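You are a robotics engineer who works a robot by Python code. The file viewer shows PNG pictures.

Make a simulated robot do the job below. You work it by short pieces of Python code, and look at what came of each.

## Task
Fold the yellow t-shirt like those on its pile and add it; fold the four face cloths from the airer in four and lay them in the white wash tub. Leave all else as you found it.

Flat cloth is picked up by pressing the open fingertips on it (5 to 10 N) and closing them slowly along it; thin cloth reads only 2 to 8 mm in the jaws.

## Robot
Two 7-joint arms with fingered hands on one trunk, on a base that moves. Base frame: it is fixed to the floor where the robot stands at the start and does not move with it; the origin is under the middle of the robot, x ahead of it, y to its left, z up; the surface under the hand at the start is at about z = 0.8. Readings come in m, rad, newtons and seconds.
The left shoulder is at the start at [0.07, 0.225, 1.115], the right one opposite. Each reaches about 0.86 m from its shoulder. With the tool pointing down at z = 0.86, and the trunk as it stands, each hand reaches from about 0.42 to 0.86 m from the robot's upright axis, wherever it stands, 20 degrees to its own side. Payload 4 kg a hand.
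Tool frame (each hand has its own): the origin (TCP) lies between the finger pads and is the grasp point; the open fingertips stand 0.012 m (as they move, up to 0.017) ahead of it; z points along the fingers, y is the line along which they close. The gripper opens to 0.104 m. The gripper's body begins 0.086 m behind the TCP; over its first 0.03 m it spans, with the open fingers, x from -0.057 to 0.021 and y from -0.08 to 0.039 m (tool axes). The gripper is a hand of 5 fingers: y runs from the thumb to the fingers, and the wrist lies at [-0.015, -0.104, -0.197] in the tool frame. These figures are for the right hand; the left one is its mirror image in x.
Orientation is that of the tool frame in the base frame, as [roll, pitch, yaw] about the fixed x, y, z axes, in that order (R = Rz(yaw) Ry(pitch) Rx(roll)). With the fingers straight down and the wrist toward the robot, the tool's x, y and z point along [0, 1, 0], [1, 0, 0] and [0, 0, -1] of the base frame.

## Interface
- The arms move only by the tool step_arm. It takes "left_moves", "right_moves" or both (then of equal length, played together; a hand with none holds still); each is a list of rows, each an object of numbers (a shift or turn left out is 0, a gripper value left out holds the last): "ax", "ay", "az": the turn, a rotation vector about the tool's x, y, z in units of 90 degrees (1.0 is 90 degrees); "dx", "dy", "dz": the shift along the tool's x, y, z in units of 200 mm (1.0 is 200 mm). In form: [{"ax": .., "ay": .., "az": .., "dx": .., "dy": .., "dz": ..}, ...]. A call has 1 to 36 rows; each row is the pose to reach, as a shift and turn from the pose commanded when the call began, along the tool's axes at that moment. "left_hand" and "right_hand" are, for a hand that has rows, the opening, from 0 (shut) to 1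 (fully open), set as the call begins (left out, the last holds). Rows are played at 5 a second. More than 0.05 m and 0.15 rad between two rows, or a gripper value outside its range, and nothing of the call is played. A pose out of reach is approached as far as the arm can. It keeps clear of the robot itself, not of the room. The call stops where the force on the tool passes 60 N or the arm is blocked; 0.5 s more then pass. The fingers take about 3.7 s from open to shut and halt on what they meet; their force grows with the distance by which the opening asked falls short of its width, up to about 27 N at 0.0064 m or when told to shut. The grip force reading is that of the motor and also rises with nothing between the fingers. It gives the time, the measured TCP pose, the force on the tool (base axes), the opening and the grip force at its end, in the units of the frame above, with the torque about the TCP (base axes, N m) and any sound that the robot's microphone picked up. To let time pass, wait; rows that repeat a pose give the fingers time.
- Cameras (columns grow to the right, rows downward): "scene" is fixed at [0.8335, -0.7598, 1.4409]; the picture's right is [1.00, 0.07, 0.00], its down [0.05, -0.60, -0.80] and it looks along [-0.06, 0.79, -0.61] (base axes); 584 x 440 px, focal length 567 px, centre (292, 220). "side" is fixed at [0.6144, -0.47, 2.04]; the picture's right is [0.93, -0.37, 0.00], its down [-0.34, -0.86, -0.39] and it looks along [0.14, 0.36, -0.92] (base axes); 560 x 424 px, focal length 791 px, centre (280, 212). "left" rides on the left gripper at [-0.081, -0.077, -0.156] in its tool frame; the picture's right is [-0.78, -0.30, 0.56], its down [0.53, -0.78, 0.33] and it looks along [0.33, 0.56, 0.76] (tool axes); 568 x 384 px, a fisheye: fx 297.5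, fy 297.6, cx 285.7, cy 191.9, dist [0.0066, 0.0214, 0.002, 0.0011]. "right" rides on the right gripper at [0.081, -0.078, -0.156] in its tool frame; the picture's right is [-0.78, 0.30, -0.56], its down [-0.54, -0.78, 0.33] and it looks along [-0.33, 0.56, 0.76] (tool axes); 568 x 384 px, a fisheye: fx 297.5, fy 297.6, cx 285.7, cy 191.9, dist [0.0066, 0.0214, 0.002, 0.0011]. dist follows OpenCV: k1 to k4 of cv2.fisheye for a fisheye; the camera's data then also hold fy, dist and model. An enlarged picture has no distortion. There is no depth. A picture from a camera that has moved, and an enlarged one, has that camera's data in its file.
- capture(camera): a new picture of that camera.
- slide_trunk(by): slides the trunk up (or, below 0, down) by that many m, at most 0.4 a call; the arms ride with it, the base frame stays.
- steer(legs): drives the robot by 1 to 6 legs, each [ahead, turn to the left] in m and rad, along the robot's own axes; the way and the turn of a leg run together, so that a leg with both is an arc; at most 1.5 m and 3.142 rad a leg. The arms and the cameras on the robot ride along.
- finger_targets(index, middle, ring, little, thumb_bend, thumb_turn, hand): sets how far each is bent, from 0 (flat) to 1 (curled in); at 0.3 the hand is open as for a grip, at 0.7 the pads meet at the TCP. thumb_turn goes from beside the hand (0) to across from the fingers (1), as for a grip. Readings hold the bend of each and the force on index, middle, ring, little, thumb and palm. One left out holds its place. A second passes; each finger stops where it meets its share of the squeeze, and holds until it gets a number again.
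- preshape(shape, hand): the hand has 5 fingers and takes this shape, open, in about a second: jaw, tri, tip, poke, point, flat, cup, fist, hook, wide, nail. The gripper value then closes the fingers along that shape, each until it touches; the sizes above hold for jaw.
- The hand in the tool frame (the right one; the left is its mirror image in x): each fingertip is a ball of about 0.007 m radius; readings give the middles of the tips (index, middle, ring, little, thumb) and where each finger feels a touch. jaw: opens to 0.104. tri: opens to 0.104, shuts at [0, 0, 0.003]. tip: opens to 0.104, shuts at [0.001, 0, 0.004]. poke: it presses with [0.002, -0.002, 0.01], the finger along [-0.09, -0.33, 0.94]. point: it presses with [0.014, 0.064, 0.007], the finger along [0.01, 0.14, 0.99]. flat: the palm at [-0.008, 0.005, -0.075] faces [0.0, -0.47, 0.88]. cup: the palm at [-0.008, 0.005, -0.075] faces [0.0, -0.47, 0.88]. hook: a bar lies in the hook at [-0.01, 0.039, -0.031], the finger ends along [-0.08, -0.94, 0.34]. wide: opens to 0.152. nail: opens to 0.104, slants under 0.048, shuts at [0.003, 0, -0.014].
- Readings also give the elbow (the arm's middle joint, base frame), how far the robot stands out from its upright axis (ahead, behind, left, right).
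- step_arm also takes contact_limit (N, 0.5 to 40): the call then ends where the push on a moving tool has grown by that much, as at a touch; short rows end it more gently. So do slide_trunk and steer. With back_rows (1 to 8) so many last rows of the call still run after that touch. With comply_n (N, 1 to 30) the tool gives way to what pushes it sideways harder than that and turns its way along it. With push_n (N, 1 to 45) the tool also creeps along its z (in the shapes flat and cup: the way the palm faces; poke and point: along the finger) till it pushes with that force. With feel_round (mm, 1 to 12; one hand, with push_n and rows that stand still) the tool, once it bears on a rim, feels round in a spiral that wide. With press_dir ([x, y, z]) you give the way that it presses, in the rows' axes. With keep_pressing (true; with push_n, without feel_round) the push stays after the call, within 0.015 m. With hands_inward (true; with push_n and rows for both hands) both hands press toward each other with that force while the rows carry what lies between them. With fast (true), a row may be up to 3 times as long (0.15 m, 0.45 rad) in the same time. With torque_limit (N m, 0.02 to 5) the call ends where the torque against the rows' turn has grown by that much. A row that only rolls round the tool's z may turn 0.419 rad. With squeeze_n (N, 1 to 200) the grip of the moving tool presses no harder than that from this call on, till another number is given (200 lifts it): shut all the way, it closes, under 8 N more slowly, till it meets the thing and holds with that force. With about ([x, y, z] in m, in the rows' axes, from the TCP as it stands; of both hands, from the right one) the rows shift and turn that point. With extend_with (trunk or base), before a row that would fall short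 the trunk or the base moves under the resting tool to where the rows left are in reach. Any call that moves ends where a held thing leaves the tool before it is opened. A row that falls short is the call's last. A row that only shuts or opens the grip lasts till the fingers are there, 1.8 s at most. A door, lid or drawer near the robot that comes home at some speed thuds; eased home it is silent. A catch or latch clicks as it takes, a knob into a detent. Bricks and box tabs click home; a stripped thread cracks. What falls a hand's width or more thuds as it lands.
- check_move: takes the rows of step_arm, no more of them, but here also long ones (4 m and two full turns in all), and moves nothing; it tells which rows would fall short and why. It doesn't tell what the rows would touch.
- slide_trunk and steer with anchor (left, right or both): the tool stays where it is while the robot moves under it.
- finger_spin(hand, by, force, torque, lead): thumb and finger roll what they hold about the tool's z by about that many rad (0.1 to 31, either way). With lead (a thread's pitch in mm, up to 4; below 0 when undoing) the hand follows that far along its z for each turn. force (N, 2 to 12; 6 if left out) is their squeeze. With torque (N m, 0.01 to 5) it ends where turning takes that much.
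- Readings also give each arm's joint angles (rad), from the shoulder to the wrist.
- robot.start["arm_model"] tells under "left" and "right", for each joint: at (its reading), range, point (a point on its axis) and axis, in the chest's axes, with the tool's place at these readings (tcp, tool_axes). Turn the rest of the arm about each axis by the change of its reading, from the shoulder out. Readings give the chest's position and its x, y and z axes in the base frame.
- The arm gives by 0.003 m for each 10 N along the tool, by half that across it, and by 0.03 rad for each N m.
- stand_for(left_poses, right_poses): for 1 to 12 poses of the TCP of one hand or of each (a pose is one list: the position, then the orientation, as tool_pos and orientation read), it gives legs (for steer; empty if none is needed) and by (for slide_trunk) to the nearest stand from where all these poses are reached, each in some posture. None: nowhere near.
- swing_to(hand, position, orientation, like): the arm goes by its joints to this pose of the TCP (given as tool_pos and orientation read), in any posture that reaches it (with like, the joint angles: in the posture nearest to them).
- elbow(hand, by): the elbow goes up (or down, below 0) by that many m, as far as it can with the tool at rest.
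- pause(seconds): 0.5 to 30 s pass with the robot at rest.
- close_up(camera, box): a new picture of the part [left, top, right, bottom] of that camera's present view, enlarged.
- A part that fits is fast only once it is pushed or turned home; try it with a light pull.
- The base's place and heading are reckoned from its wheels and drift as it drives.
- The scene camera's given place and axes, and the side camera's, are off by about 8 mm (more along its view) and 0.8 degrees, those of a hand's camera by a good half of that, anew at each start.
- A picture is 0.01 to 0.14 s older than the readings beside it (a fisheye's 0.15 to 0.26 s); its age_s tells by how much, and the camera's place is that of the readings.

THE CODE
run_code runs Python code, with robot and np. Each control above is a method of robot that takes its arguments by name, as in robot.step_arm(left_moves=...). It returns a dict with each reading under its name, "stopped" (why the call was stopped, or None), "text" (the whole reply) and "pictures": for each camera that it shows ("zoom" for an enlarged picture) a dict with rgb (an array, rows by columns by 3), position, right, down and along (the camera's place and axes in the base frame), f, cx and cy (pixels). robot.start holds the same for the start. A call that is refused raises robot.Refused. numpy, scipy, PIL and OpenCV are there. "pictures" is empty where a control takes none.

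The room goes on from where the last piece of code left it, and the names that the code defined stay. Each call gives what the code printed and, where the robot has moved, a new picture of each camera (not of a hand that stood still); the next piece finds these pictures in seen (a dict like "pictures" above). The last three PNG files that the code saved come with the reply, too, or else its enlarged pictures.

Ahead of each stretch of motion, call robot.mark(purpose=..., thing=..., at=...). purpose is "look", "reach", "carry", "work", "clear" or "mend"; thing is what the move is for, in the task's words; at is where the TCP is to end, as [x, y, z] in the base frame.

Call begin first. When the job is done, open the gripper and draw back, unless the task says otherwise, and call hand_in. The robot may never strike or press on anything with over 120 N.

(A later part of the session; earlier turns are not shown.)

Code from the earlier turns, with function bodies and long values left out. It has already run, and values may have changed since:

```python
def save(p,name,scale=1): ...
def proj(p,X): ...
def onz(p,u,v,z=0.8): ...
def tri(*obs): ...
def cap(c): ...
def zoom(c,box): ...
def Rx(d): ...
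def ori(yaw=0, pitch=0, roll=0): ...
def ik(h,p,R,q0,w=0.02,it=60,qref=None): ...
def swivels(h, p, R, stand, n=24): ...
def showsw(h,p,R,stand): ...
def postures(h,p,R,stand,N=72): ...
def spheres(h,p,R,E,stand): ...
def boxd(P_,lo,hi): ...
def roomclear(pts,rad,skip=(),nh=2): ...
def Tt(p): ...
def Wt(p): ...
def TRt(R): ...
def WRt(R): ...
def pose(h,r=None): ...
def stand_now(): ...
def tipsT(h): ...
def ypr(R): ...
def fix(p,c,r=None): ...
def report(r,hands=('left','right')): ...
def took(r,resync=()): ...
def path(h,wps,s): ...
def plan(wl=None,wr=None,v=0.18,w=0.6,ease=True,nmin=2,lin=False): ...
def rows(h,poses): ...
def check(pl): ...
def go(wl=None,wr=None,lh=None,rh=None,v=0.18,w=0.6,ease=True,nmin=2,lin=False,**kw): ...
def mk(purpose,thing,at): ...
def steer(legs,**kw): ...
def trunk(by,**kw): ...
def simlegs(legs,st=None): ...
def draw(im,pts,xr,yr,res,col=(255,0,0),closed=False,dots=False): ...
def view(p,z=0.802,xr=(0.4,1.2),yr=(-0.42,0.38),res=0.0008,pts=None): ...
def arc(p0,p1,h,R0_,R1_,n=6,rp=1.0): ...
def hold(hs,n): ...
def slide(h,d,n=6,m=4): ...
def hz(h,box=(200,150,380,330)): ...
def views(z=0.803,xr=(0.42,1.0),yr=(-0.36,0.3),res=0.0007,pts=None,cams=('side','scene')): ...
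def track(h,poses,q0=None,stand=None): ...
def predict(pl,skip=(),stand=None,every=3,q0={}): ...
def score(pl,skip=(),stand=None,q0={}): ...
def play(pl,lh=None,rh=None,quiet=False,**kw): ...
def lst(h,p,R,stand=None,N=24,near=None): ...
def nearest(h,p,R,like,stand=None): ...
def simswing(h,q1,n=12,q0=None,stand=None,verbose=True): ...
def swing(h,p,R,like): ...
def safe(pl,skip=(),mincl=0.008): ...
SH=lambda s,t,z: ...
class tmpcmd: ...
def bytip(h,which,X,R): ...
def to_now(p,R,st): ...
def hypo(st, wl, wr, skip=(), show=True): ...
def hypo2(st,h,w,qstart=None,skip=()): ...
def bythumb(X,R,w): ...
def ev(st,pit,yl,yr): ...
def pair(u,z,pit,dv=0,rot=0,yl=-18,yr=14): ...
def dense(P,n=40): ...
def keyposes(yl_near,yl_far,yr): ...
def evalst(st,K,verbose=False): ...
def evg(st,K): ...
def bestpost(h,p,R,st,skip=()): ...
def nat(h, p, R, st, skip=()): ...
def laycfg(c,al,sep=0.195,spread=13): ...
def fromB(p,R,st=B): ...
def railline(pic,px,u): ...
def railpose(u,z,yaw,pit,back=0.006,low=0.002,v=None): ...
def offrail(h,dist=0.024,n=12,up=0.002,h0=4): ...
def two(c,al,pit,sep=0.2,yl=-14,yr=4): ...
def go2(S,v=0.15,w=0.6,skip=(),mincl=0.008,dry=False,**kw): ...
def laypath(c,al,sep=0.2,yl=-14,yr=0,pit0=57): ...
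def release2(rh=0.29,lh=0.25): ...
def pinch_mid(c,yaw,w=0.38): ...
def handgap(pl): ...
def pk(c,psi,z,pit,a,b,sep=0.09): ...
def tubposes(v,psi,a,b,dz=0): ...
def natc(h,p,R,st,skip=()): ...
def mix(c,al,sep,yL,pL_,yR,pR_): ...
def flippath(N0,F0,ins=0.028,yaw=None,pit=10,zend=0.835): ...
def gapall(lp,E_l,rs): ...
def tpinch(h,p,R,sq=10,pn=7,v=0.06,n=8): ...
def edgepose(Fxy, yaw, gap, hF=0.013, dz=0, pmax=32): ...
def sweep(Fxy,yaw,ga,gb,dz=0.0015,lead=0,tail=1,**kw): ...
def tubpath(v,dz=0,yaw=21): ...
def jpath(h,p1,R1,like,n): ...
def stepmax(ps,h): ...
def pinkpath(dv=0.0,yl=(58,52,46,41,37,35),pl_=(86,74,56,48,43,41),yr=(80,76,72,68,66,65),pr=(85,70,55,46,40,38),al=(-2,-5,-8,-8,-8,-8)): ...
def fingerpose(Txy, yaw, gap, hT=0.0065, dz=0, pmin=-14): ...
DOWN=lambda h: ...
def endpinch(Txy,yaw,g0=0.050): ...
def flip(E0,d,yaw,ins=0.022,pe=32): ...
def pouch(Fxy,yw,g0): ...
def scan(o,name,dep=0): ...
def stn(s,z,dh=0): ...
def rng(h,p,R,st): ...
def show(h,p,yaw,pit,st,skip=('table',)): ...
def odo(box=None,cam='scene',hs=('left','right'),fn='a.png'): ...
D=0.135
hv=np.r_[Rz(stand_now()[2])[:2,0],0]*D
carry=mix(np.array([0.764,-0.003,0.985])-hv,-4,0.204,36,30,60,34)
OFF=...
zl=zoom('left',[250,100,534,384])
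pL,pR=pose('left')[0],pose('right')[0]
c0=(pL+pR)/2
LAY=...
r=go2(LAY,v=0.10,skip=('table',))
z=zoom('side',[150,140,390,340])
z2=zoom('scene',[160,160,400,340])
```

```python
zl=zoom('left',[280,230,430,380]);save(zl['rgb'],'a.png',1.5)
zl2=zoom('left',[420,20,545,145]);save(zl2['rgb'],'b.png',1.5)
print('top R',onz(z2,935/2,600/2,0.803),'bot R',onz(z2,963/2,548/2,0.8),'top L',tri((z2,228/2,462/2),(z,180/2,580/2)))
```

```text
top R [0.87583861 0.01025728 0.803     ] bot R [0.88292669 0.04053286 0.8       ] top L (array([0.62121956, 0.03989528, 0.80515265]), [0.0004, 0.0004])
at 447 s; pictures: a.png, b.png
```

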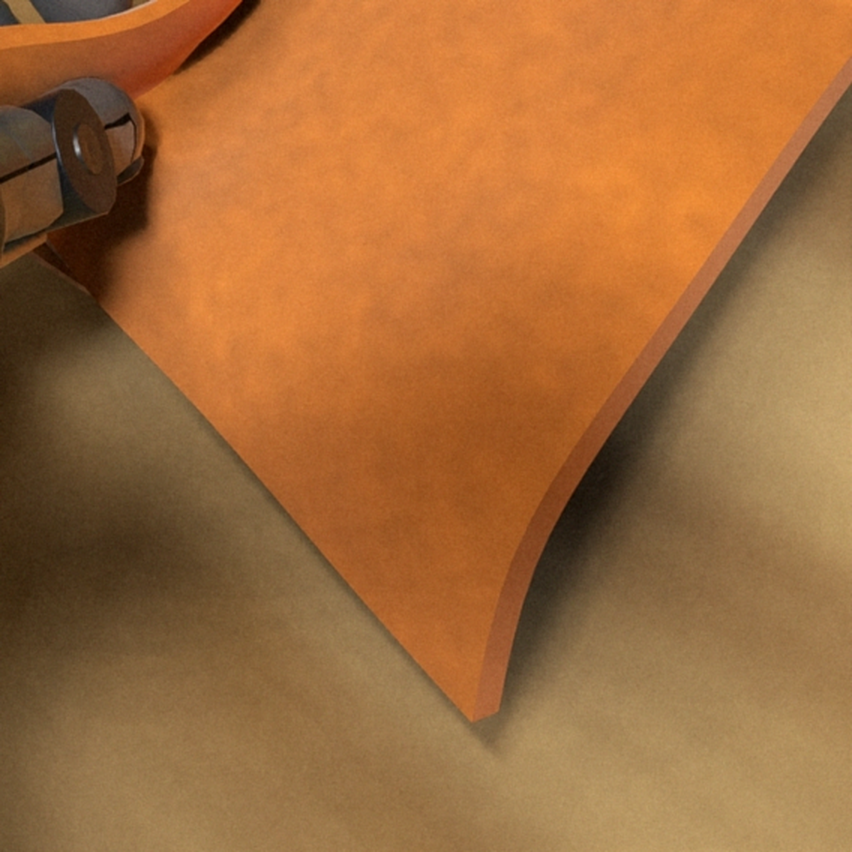

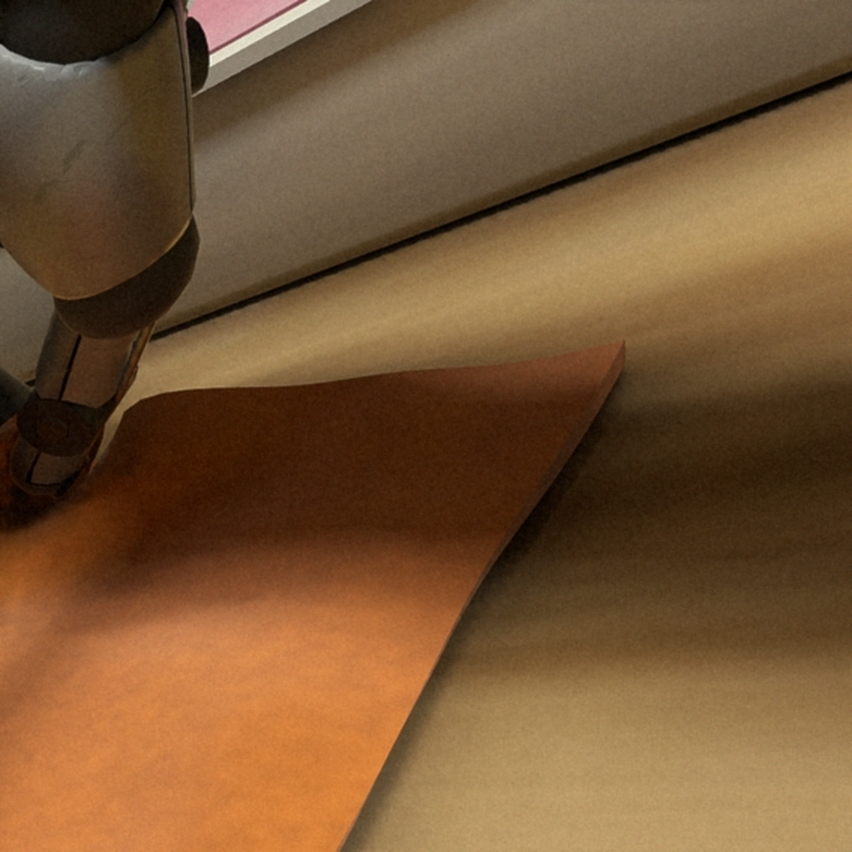

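```python
mk('clear','orange face cloth',(0.86,0.085,0.87))
release2(rh=0.30,lh=0.30)
pL,RL_=pose('left');pR,RR_=pose('right')
S=[((pL+np.array([0,0.002,0.028]),ori(46,20)),(pR+np.array([0,0.002,0.028]),ori(68,18))),((np.array([0.668,0.098,0.868]),ori(38,12)),(np.array([0.852,0.078,0.868]),ori(68,8)))]
r=go2(S,v=0.09,skip=('table',))
z=zoom('side',[150,140,390,340]);save(z['rgb'],'a.png',2)
z2=zoom('scene',[160,160,400,340]);save(z2['rgb'],'b.png',2)
```

```text
rows 5 camgap 0.114 sep 0.185..0.202
{'left': ((0.046, 'rail4'), 'err 0.000', 'dq 0.09', 'lim 0.43', array([0.3 , 0.21, 1.  ]), array([ 0.6 ,  0.1 , -1.38,  1.75, -0.21, -1.54,  1.31])), 'right': ((0.057, 'tub15'), 'err 0.000', 'dq 0.10', 'lim 0.81', array([ 0.74, -0.35,  1.08]), array([ 0.52,  0.87, -0.82,  1.71,  0.77, -0.73,  0.27]))}
t 450.0 stopped: None stand [ 0.277 -0.138 43.204  1.269]
  left [0.6672 0.0975 0.869 ] ypr [38.  12.2  0.1] F [-2.7  2.8 -1.1] w 0.0304 gf 0.1 ff [0.1, 0.0, 0.0, 0.0, 0.1, 0.1] elbow [0.304 0.214 1.   ] q [ 0.61  0.1  -1.38  1.76 -0.22 -1.55  1.31]
  right [0.8522 0.0777 0.8685] ypr [67.8  8.  -0.1] F [-1.7  1.2 -0.9] w 0.031 gf 0.1 ff [0.1, 0.0, 0.1, 0.0, 0.0, 0.0] elbow [ 0.737 -0.348  1.081] q [ 0.51  0.87 -0.81  1.71  0.76 -0.74  0.27]
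  extra {"left joints allow a turn about the tool's z of": [3.665, -0.524], "right joints allow a turn about the tool's z of": [2.443, -2.967]}
at 450 s; pictures: scene, right, left, side, a.png, b.png
```

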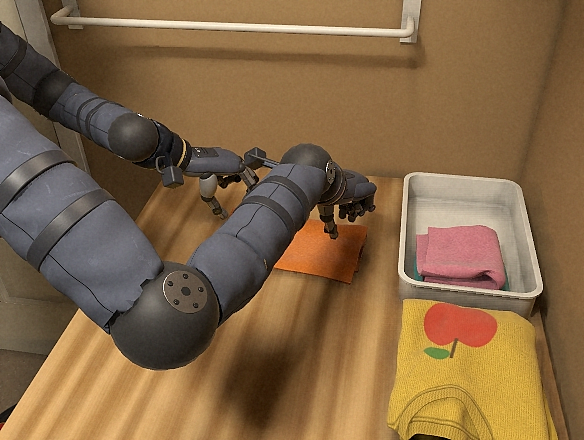

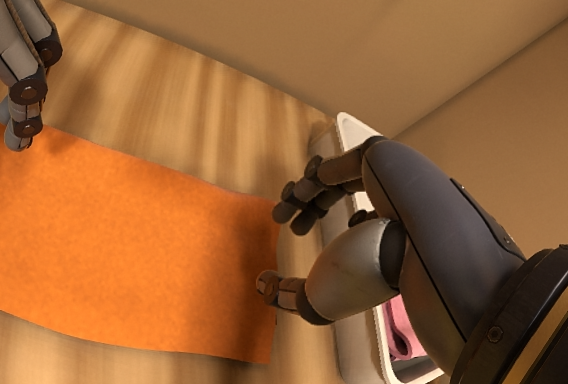

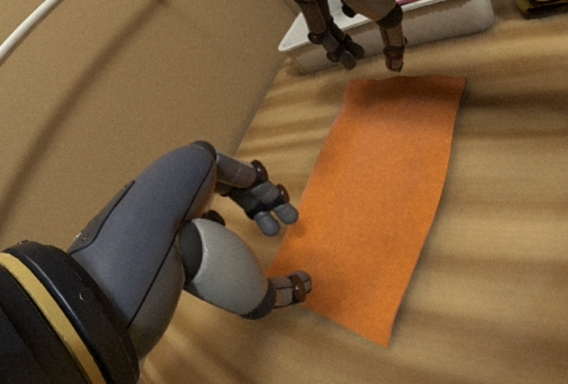

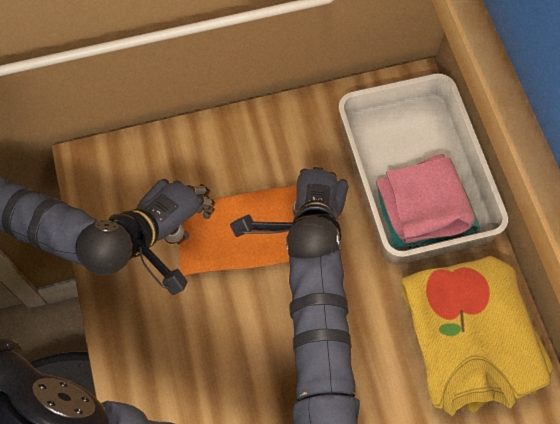

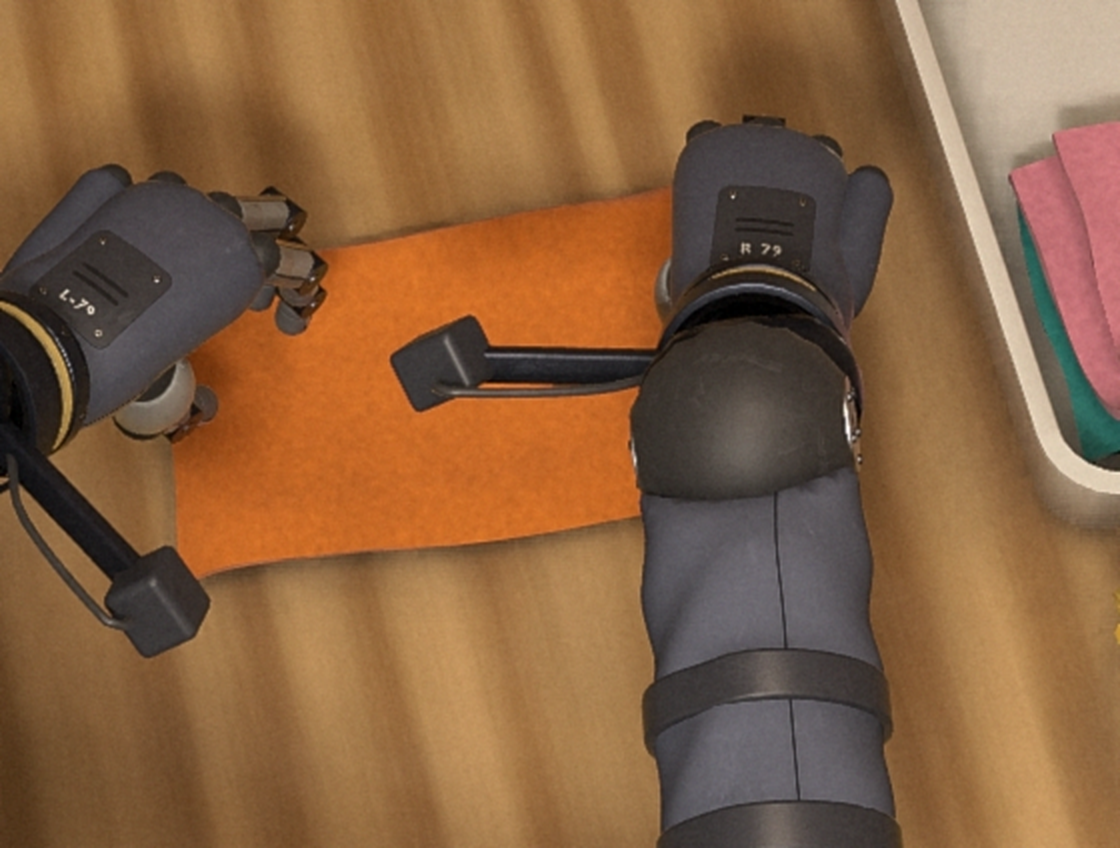

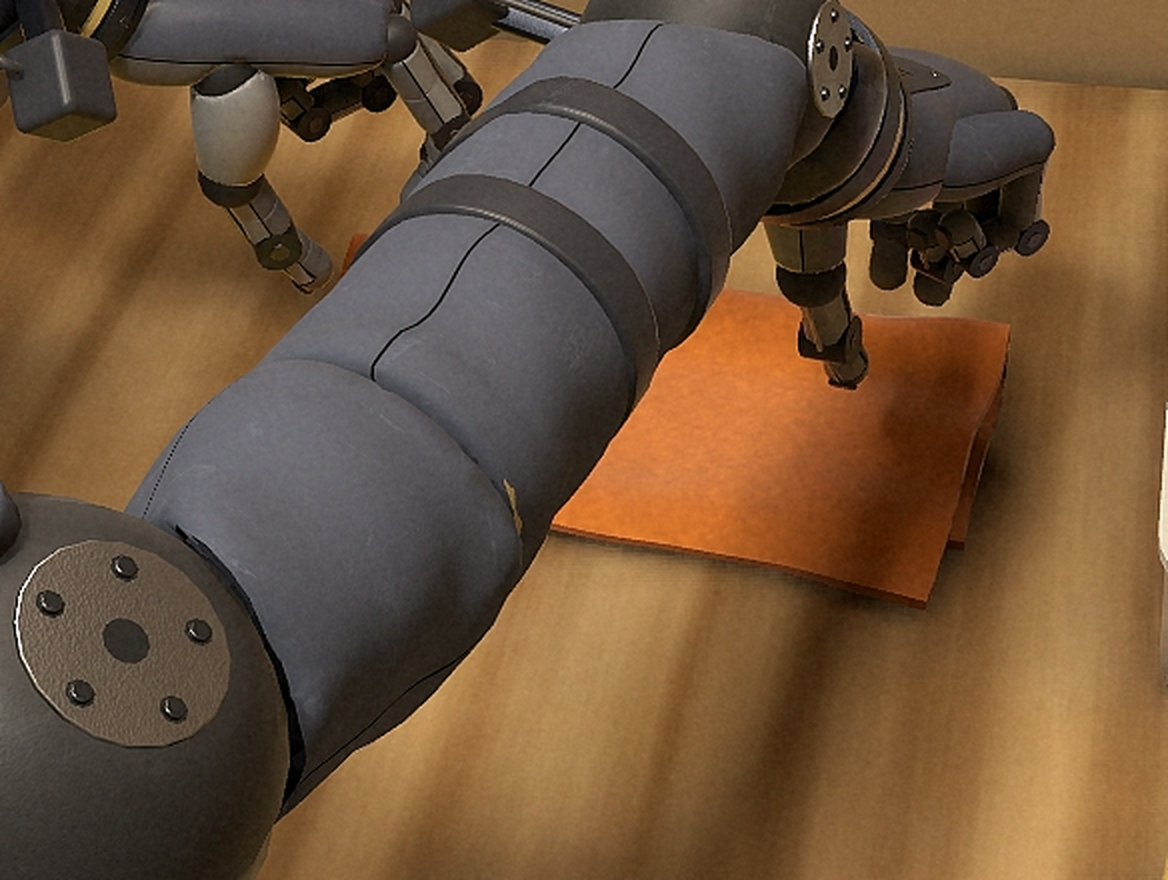

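```python
cl=cap('left');cr=cap('right')
print('R: top',tri((z2,927/2,603/2),(cr,271,363)),'bot',onz(z2,963/2,548/2,0.8),'fold',tri((z2,1010/2,324/2),(cl,347,79)))
print('L: top',onz(cl,387,346,0.805),'fold',onz(z2,357/2,234/2,0.812))
print('mid',onz(z,470/2,222/2,0.812),onz(z,470/2,542/2,0.806))
print(tipsT('left').round(3),tipsT('right').round(3))
```

```text
R: top (array([0.87395298, 0.00496463, 0.80683577]), [0.0006, 0.0006]) bot [0.88292669 0.04053286 0.8       ] fold (array([0.8911305 , 0.14391618, 0.82029192]), [0.0013, 0.0013])
L: top [0.62462712 0.03736991 0.805     ] fold [0.63526558 0.17187642 0.812     ]
mid [0.76530327 0.15441805 0.812     ] [0.73228092 0.02536564 0.806     ]
[[0.69  0.105 0.871]
 [0.681 0.119 0.87 ]
 [0.637 0.106 0.921]
 [0.628 0.113 0.928]
 [0.649 0.084 0.862]] [[0.853 0.102 0.868]
 [0.869 0.096 0.868]
 [0.869 0.055 0.922]
 [0.879 0.049 0.929]
 [0.844 0.057 0.862]]
at 450 s; pictures: none, as the robot has not moved
```

```python
mk('mend','orange face cloth',(0.852,0.108,0.818))
go([(np.array([0.670,0.098,0.824]),ori(36,3))],[(np.array([0.848,0.075,0.824]),ori(68,2))],v=0.08,quiet=True)
r=play(hold(['left','right'],5),push_n=4,quiet=True)
print(pose('left')[0].round(4),pose('right')[0].round(4),r['left_wrist_force'],r['right_wrist_force'])
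nn=np.array([0.13,0.99,0])
r=play({'left':slide('left',nn*0.028,6,1),'right':slide('right',nn*0.034,6,1)},push_n=4)
z2=zoom('scene',[160,160,400,340]);save(z2['rgb'],'b.png',2)
```

```text
[0.67   0.0981 0.8207] [0.8485 0.0746 0.8188] [-1.3, 2.2, 2.0] [0.3, 0.3, 0.1]
t 454.6 stopped: None stand [ 0.276 -0.139 43.204  1.269]
  left [0.6733 0.1251 0.8195] ypr [36.3  3.2 -0.1] F [-1.4  0.   2.9] w 0.03 gf 0.1 ff [0.0, 0.0, 0.0, 0.0, 0.1, 0.1] elbow [0.302 0.224 1.004] q [ 0.62  0.12 -1.32  1.6  -0.02 -1.38  1.23]
  right [0.8528 0.1079 0.8174] ypr [67.7  2.3 -0.1] F [-0.4 -1.5  3.9] w 0.0319 gf 0.1 ff [0.0, 0.0, 0.1, 0.0, 0.0, 0.0] elbow [ 0.733 -0.294  1.058] q [ 0.59  0.7  -0.88  1.48  0.76 -0.78  0.2 ]
  extra {"left joints allow a turn about the tool's z of": [2.967, -0.698], "right joints allow a turn about the tool's z of": [2.793, -1.745]}
at 455 s; pictures: scene, right, left, side, b.png
```

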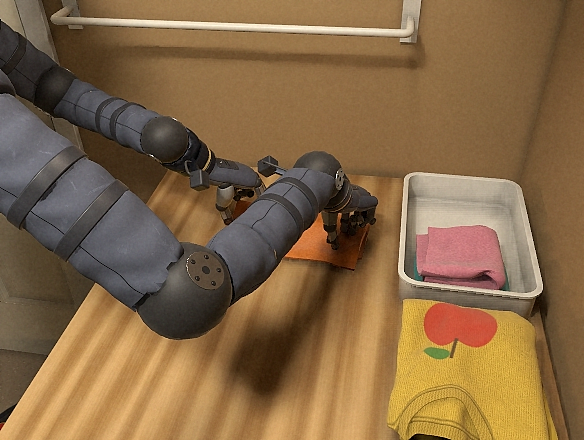

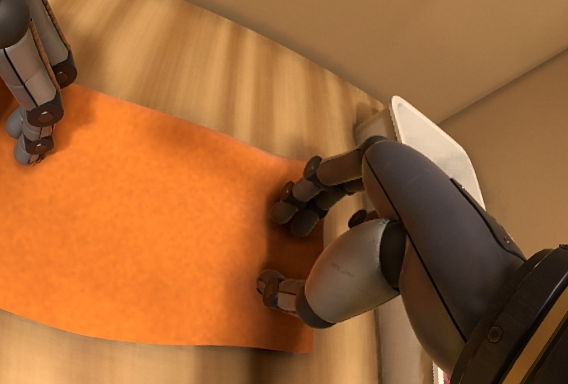

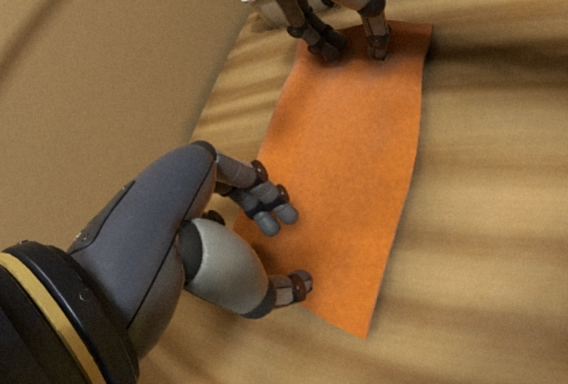

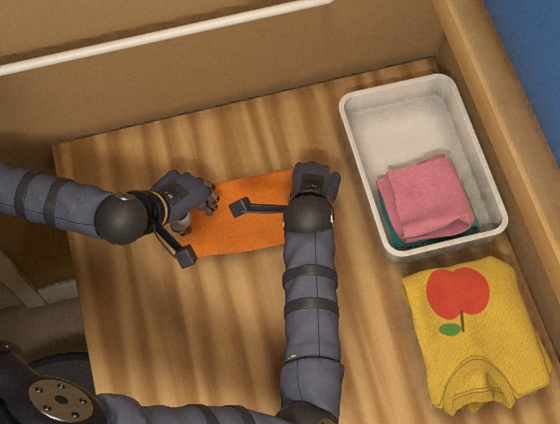

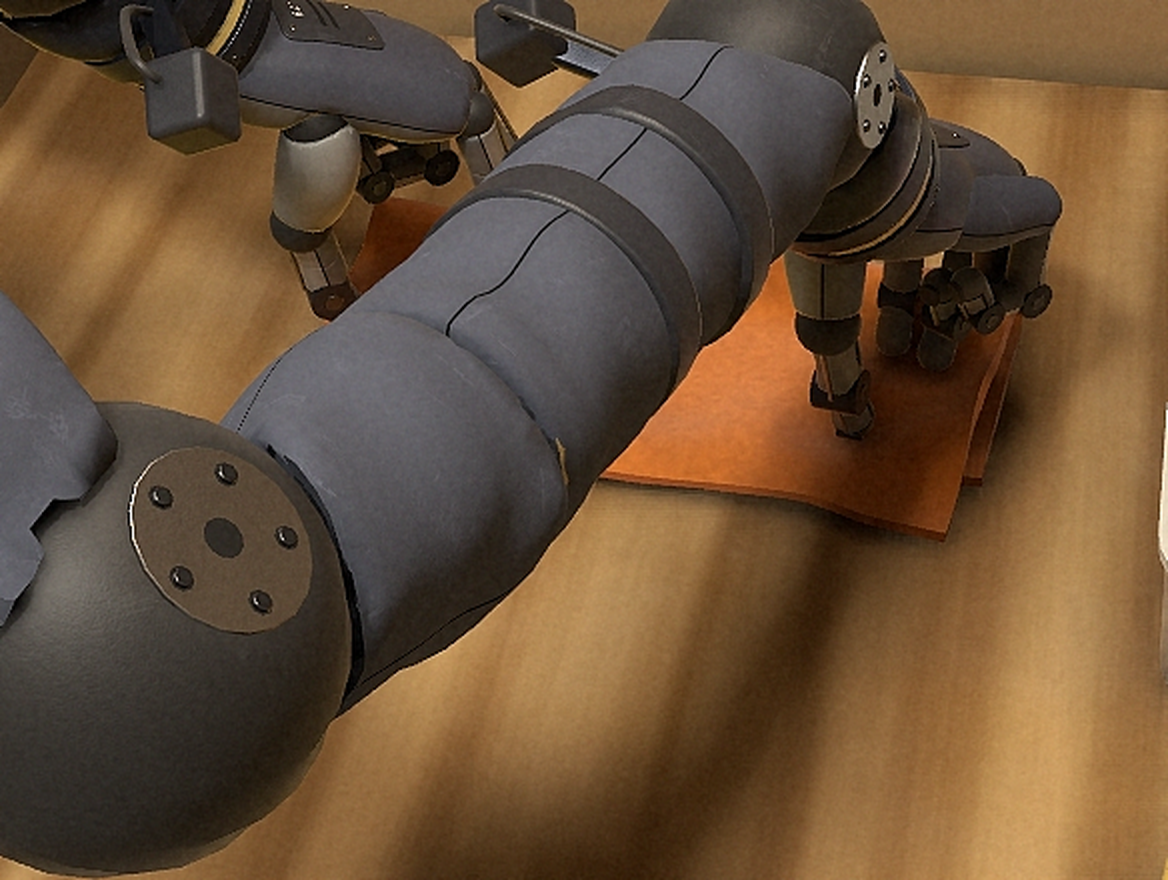

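```python
cl=cap('left');cr=cap('right')
TR=tri((z2,945/2,537/2),(cr,312,353))[0];TL=onz(cl,367,338,0.805);BR=onz(z2,981/2,485/2,0.8);print(TR,TL,BR)
ax=(TR-TL)*[1,1,0];ax/=np.linalg.norm(ax);nn=np.array([-ax[1],ax[0],0]);print(np.degrees(np.arctan2(ax[1],ax[0])))
for x,y in [(378,305),(392,262),(405,215),(415,170),(422,110),(426,70)]:
    q=onz(cl,x,y,0.806);print(q.round(3),round((q-TL)@ax,3),round((q-TL)@nn,3))
yL,yR=56,74;gL0,gR0=0.047,0.047
FL_=(TL+ax*0.045+nn*0.026)[:2];FR_=(TR-ax*0.026+nn*0.032)[:2]
pL,RL_=pose('left');pR,RR_=pose('right')
S=[((pL+[0,-0.004,0.022],ori(40,5)),(pR+[0,-0.004,0.022],ori(69,4))),(edgepose(FL_,yL,gL0,0.005,0.022),edgepose(FR_,yR,gR0,0.005,0.022)),(edgepose(FL_,yL,gL0,0.005,0.007),edgepose(FR_,yR,gR0,0.005,0.007))]
go2(S+[(edgepose(FL_,yL,0.02,0.005),edgepose(FR_,yR,0.02,0.005))],v=0.08,dry=True,skip=('table',))
```

```text
[0.87709962 0.04009504 0.80531743] [0.62844243 0.06369656 0.805     ] [0.88657477 0.07416075 0.8       ]
-5.4220378277852035
[0.649 0.062 0.806] 0.02 -0.0
[0.675 0.058 0.806] 0.047 -0.001
[0.704 0.055 0.806] 0.076 -0.001
[0.734 0.052 0.806] 0.107 -0.002
[0.781 0.05  0.806] 0.154 0.001
[0.82  0.047 0.806] 0.192 0.002
rows 9 camgap 0.079 sep 0.180..0.186
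left 2 [0.673 0.116 0.841] elbow [0.31 0.21 1.  ] q [ 0.61  0.08 -1.31  1.63 -0.1  -1.52  1.31] err 0.0 0.0 (0.049, 'rail4')
left 5 [0.662 0.066 0.828] elbow [0.33 0.15 0.99] q [ 0.51 -0.09 -1.37  1.52 -0.3  -1.71  1.53] err 0.0 0.0 (0.097, 'rail4')
left 8 [0.67  0.076 0.812] elbow [0.33 0.15 0.99] q [ 0.51 -0.1  -1.48  1.42 -0.47 -1.67  1.64] err 0.0 0.0 (0.1, 'rail4')
right 2 [0.852 0.099 0.839] elbow [ 0.74 -0.31  1.07] q [ 0.58  0.77 -0.87  1.56  0.81 -0.76  0.17] err 0.0 0.0 (0.061, 'tub15')
right 5 [0.848 0.051 0.828] elbow [ 0.73 -0.36  1.08] q [ 0.47  0.91 -0.87  1.64  0.94 -0.58  0.03] err 0.0 0.0 (0.06, 'tub15')
right 8 [0.851 0.064 0.812] elbow [ 0.72 -0.37  1.07] q [ 0.4   0.9  -0.87  1.56  0.97 -0.28 -0.06] err 0.0 0.0 (0.053, 'tub15')
every row is in reach
at 455 s; pictures: scene, side
```

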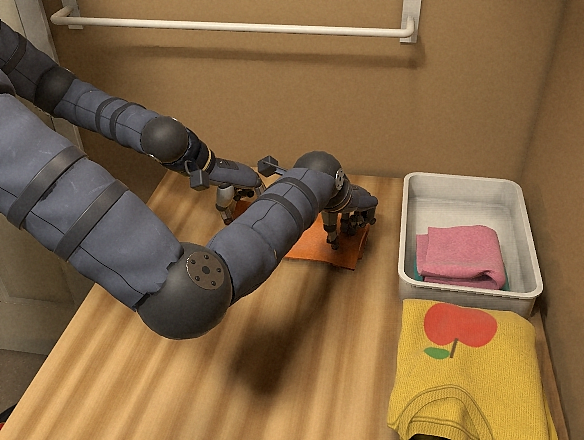

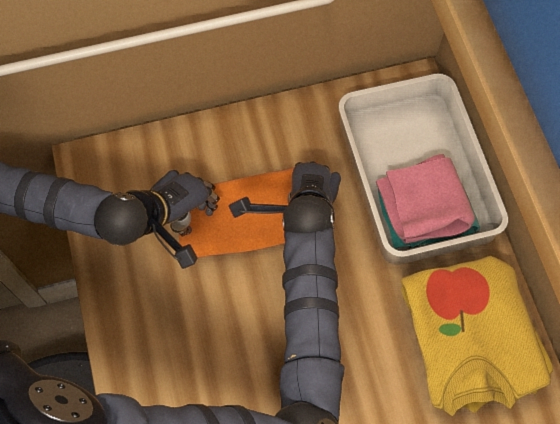

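```python
print(S)
print(FL_,FR_,yL,yR,gL0,gR0,ax,nn)
print(pose('left'),pose('right'))
```

```text
[((array([0.67329065, 0.12113479, 0.8415    ]), array([[-0.64278761,  0.76312941,  0.06676517],
       [ 0.76604444,  0.64034161,  0.05602263],
       [ 0.        ,  0.08715574, -0.9961947 ]])), (array([0.85280005, 0.10388299, 0.8394    ]), array([[-0.93358043,  0.35749498,  0.02499848],
       [ 0.35836795,  0.93130627,  0.06512328],
       [ 0.        ,  0.06975647, -0.99756405]]))), ((array([0.66233509, 0.06551701, 0.83460676]), array([[-0.82903757,  0.55381944,  0.07733519],
       [ 0.5591929 ,  0.82107109,  0.11465413],
       [ 0.        ,  0.13829787, -0.99039068]])), (array([0.8476529 , 0.05143782, 0.83460676]), array([[-0.9612617 ,  0.27298867,  0.03812006],
       [ 0.27563736,  0.95202462,  0.13294045],
       [ 0.        ,  0.13829787, -0.99039068]]))), ((array([0.66233509, 0.06551701, 0.81960676]), array([[-0.82903757,  0.55381944,  0.07733519],
       [ 0.5591929 ,  0.82107109,  0.11465413],
       [ 0.        ,  0.13829787, -0.99039068]])), (array([0.8476529 , 0.05143782, 0.81960676]), array([[-0.9612617 ,  0.27298867,  0.03812006],
       [ 0.27563736,  0.95202462,  0.13294045],
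       [ 0.        ,  0.13829787, -0.99039068]])))]
[0.67569786 0.08532812] [0.85423967 0.07440863] 56 74 0.047 0.047 [ 0.99552569 -0.09449123  0.        ] [0.09449123 0.99552569 0.        ]
(array([0.67329065, 0.12513479, 0.8195    ]), array([[-0.59159087,  0.80492618,  0.04597915],
       [ 0.80623585,  0.59076771,  0.03126125],
       [-0.002     ,  0.05556391, -0.99845313]])) (array([0.85280005, 0.10788299, 0.8174    ]), array([[-0.92537632,  0.37865781,  0.01723145],
       [ 0.37904441,  0.92464664,  0.03679578],
       [-0.002     ,  0.04058143, -0.99917423]]))
at 455 s; pictures: none, as the robot has not moved
```

```python
a=cap('side');b=cap('scene')
bx=[min(proj(a,np.array([u,v,0.8]))[0] for u in(0.58,0.95) for v in(-0.05,0.28)),min(proj(a,np.array([u,v,0.8]))[1] for u in(0.58,0.95) for v in(-0.05,0.28))]
print(bx)
save(a,'a.png',2);save(b,'b.png',2)
```

```text
[np.float64(128.39501375143183), np.float64(109.519070863391)]
at 455 s; pictures: a.png, b.png
```

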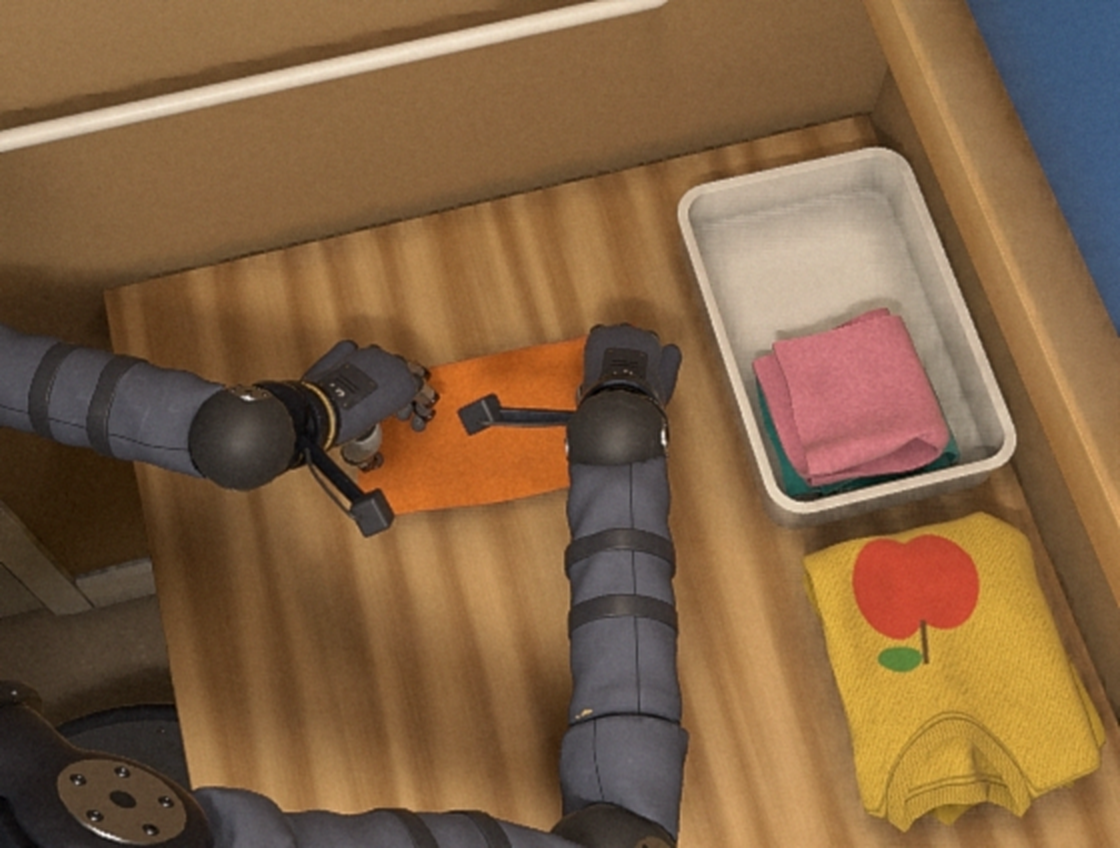

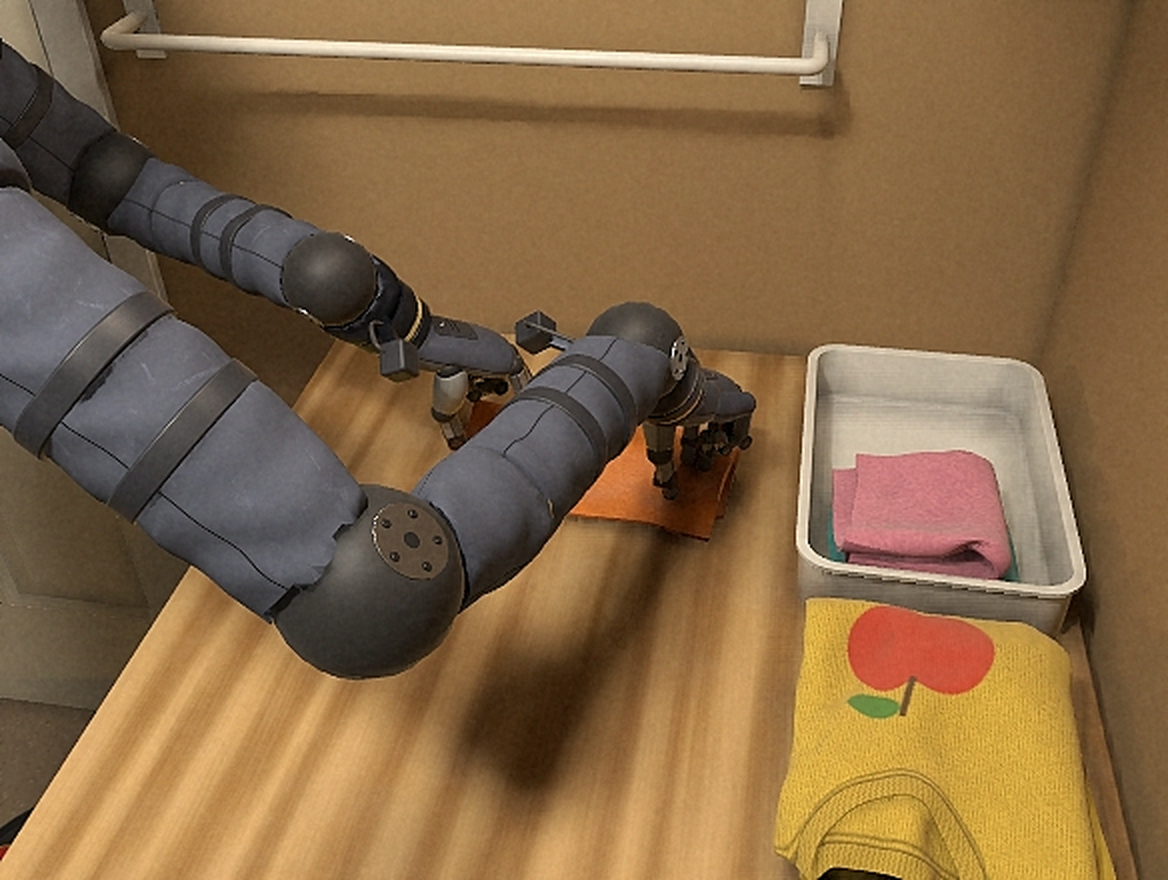

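```python
mk('mend','orange face cloth',S[-1][1][0])
r=go2(S,v=0.08,skip=('table',))
l=cap('left');rr=cap('right')
save(l,'l.png',2);save(rr,'r.png',2)
z=zoom('scene',[190,170,400,300]);save(z,'z.png',2)
```

```text
rows 7 camgap 0.079 sep 0.180..0.186
{'left': ((0.039, 'rail4'), 'err 0.000', 'dq 0.10', 'lim 0.29', array([0.33, 0.15, 0.99]), array([ 0.51, -0.09, -1.38,  1.49, -0.31, -1.69,  1.54])), 'right': ((0.05, 'tub15'), 'err 0.000', 'dq 0.08', 'lim 0.86', array([ 0.73, -0.36,  1.08]), array([ 0.46,  0.9 , -0.87,  1.61,  0.94, -0.56,  0.02]))}
t 456.5 stopped: None stand [ 0.277 -0.139 43.207  1.27 ]
  left [0.6633 0.0664 0.8203] ypr [55.8  8.1 -0.1] F [-1.3  1.3 -1. ] w 0.0316 gf 0.0 ff [0.0, 0.0, 0.0, 0.0, 0.0, 0.0] elbow [0.34  0.169 1.   ] q [ 0.6  -0.08 -1.48  1.5  -0.2  -1.71  1.64]
  right [0.8475 0.0517 0.82  ] ypr [74.   7.9 -0.2] F [-0.4  0.7 -2. ] w 0.0302 gf 0.0 ff [0.0, 0.0, 0.1, 0.1, 0.0, 0.0] elbow [ 0.732 -0.362  1.082] q [ 0.46  0.9  -0.87  1.62  0.92 -0.56  0.03]
  extra {"left joints allow a turn about the tool's z of": [1.92, -0.175], "right joints allow a turn about the tool's z of": [2.443, -2.967]}
at 457 s; pictures: scene, right, left, side, l.png, r.png, z.png
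```

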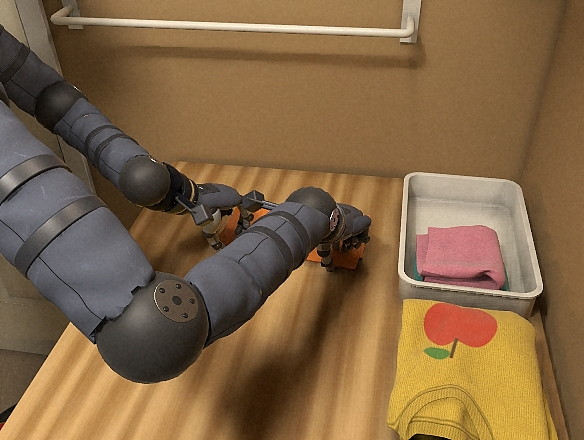

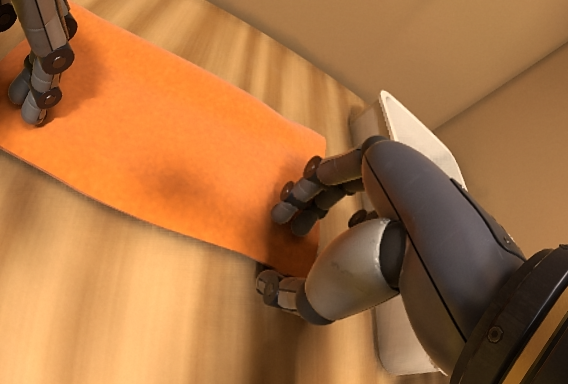

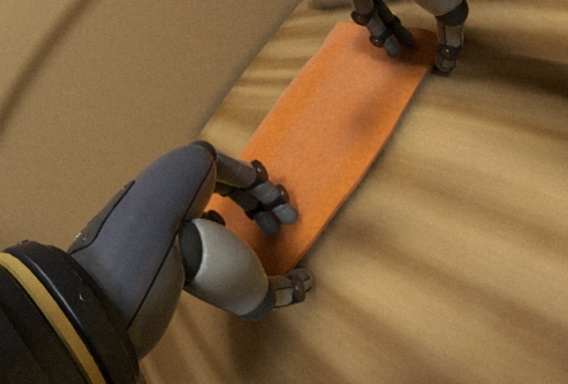

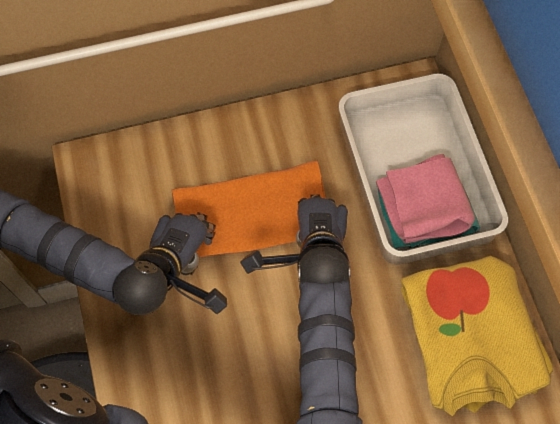

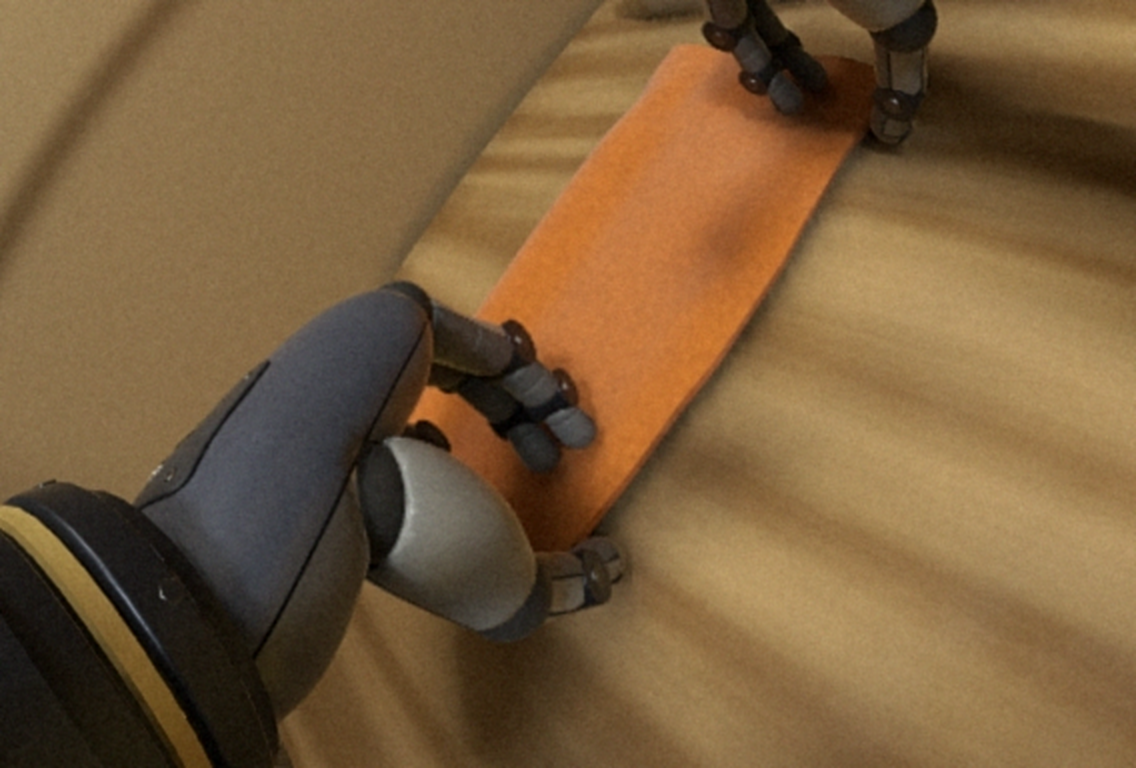

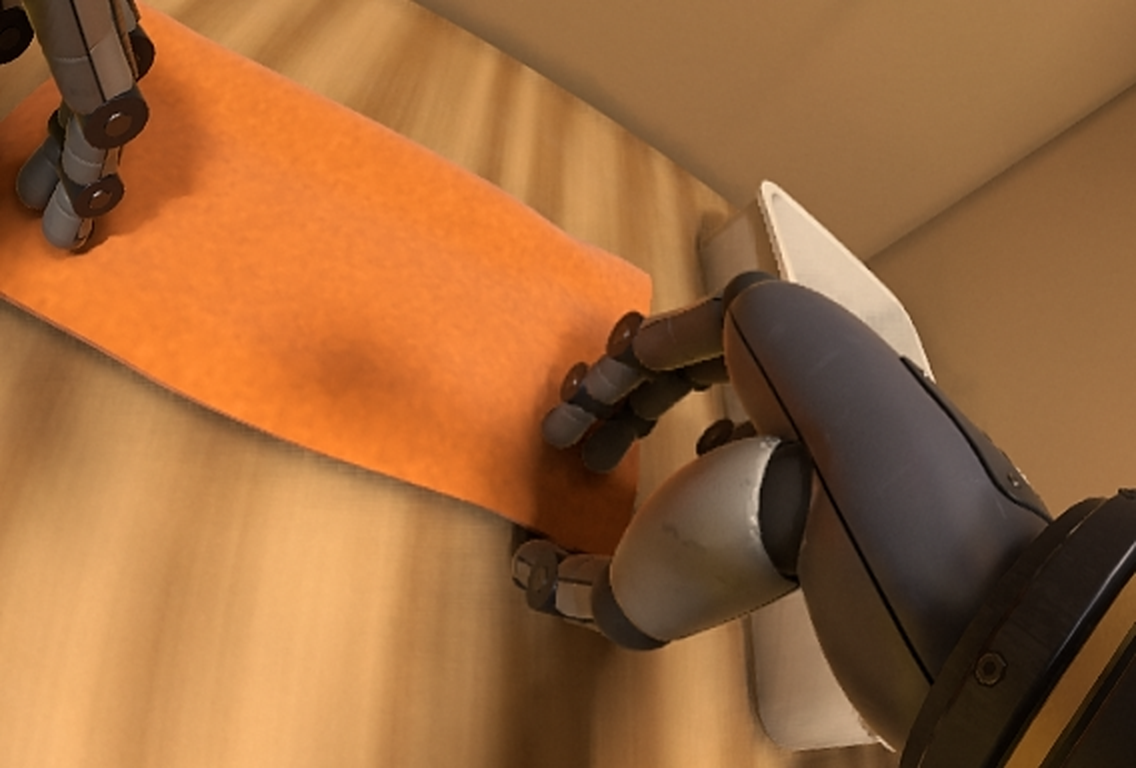

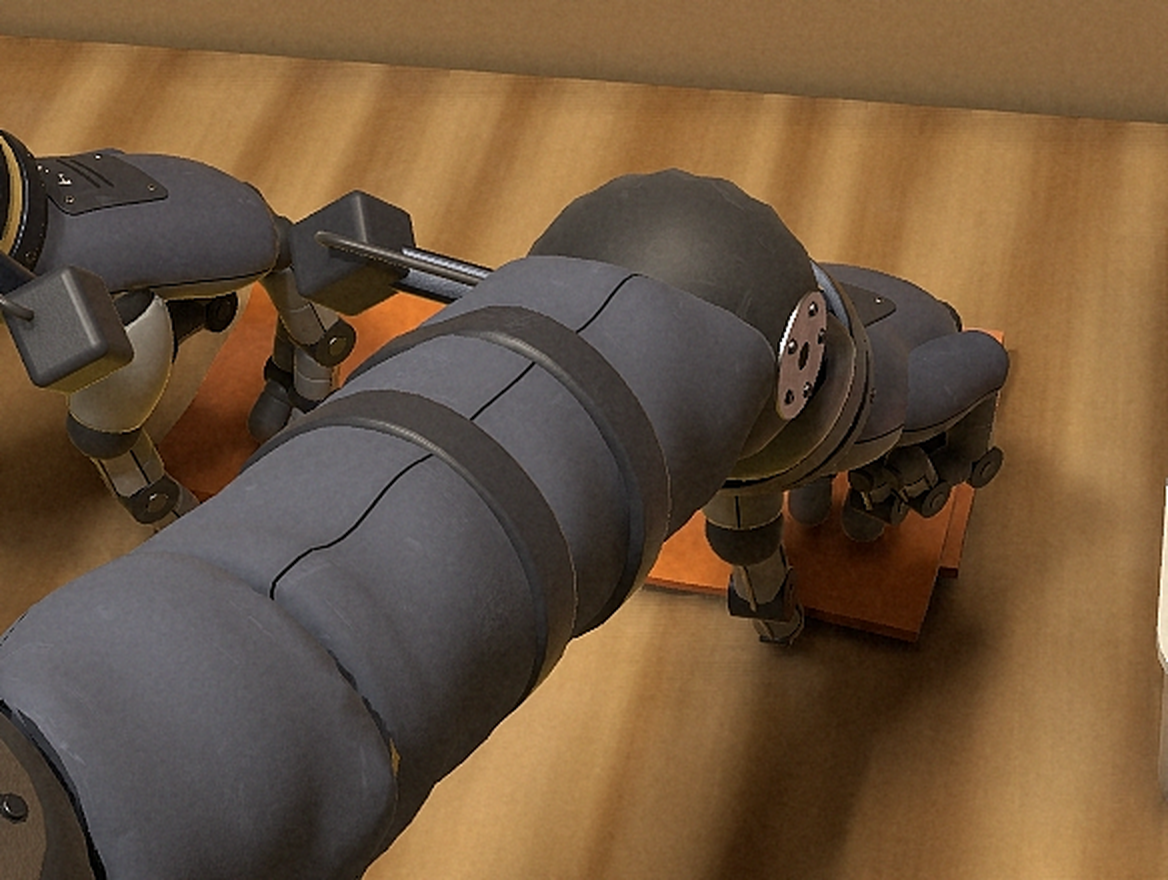

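```python
mk('mend','orange face cloth',edgepose(FR_,yR,0.02,hF=0.005)[0])
r=play(hold(['left','right'],5),push_n=5)
pl0=pose('left')[0];pr0=pose('right')[0]
print(pl0,edgepose(FL_,yL,gL0,hF=0.005)[0],pr0,edgepose(FR_,yR,gR0,hF=0.005)[0])
```

```text
t 457.8 stopped: None stand [ 0.276 -0.139 43.199  1.27 ]
  left [0.663  0.0663 0.8153] ypr [55.7  8.1 -0.2] F [-2.2  1.9  6. ] w 0.0318 gf 0.1 ff [0.1, 0.1, 0.0, 0.0, 5.1, 0.0] elbow [0.339 0.166 0.999] q [ 0.59 -0.08 -1.48  1.48 -0.2  -1.7   1.64]
  right [0.8479 0.0527 0.8156] ypr [73.9  7.9 -0.3] F [ 0.4 -0.5  4.2] w 0.0304 gf 0.1 ff [0.0, 0.1, 0.0, 0.0, 2.6, 0.0] elbow [ 0.73  -0.36   1.079] q [ 0.46  0.89 -0.87  1.6   0.92 -0.55  0.02]
  extra {'left_mean force': [-1.77, 1.63, 2.3], 'left_touch': [None, None, None, None, [-0.0045, -0.0263, 0.0116]], 'right_mean force': [-0.05, -0.32, 2.81], 'right_touch': [None, None, None, None, [0.0043, -0.0268, 0.0121]], "left joints allow a turn about the tool's z of": [1.92, -0.175], "right joints allow a turn about the tool's z of": [2.269, -2.793]}
[0.66303058 0.06633929 0.8153    ] [0.66233509 0.06551701 0.81260676] [0.84787321 0.05269951 0.8156    ] [0.8476529  0.05143782 0.81260676]
at 458 s; pictures: scene, right, left, side
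```

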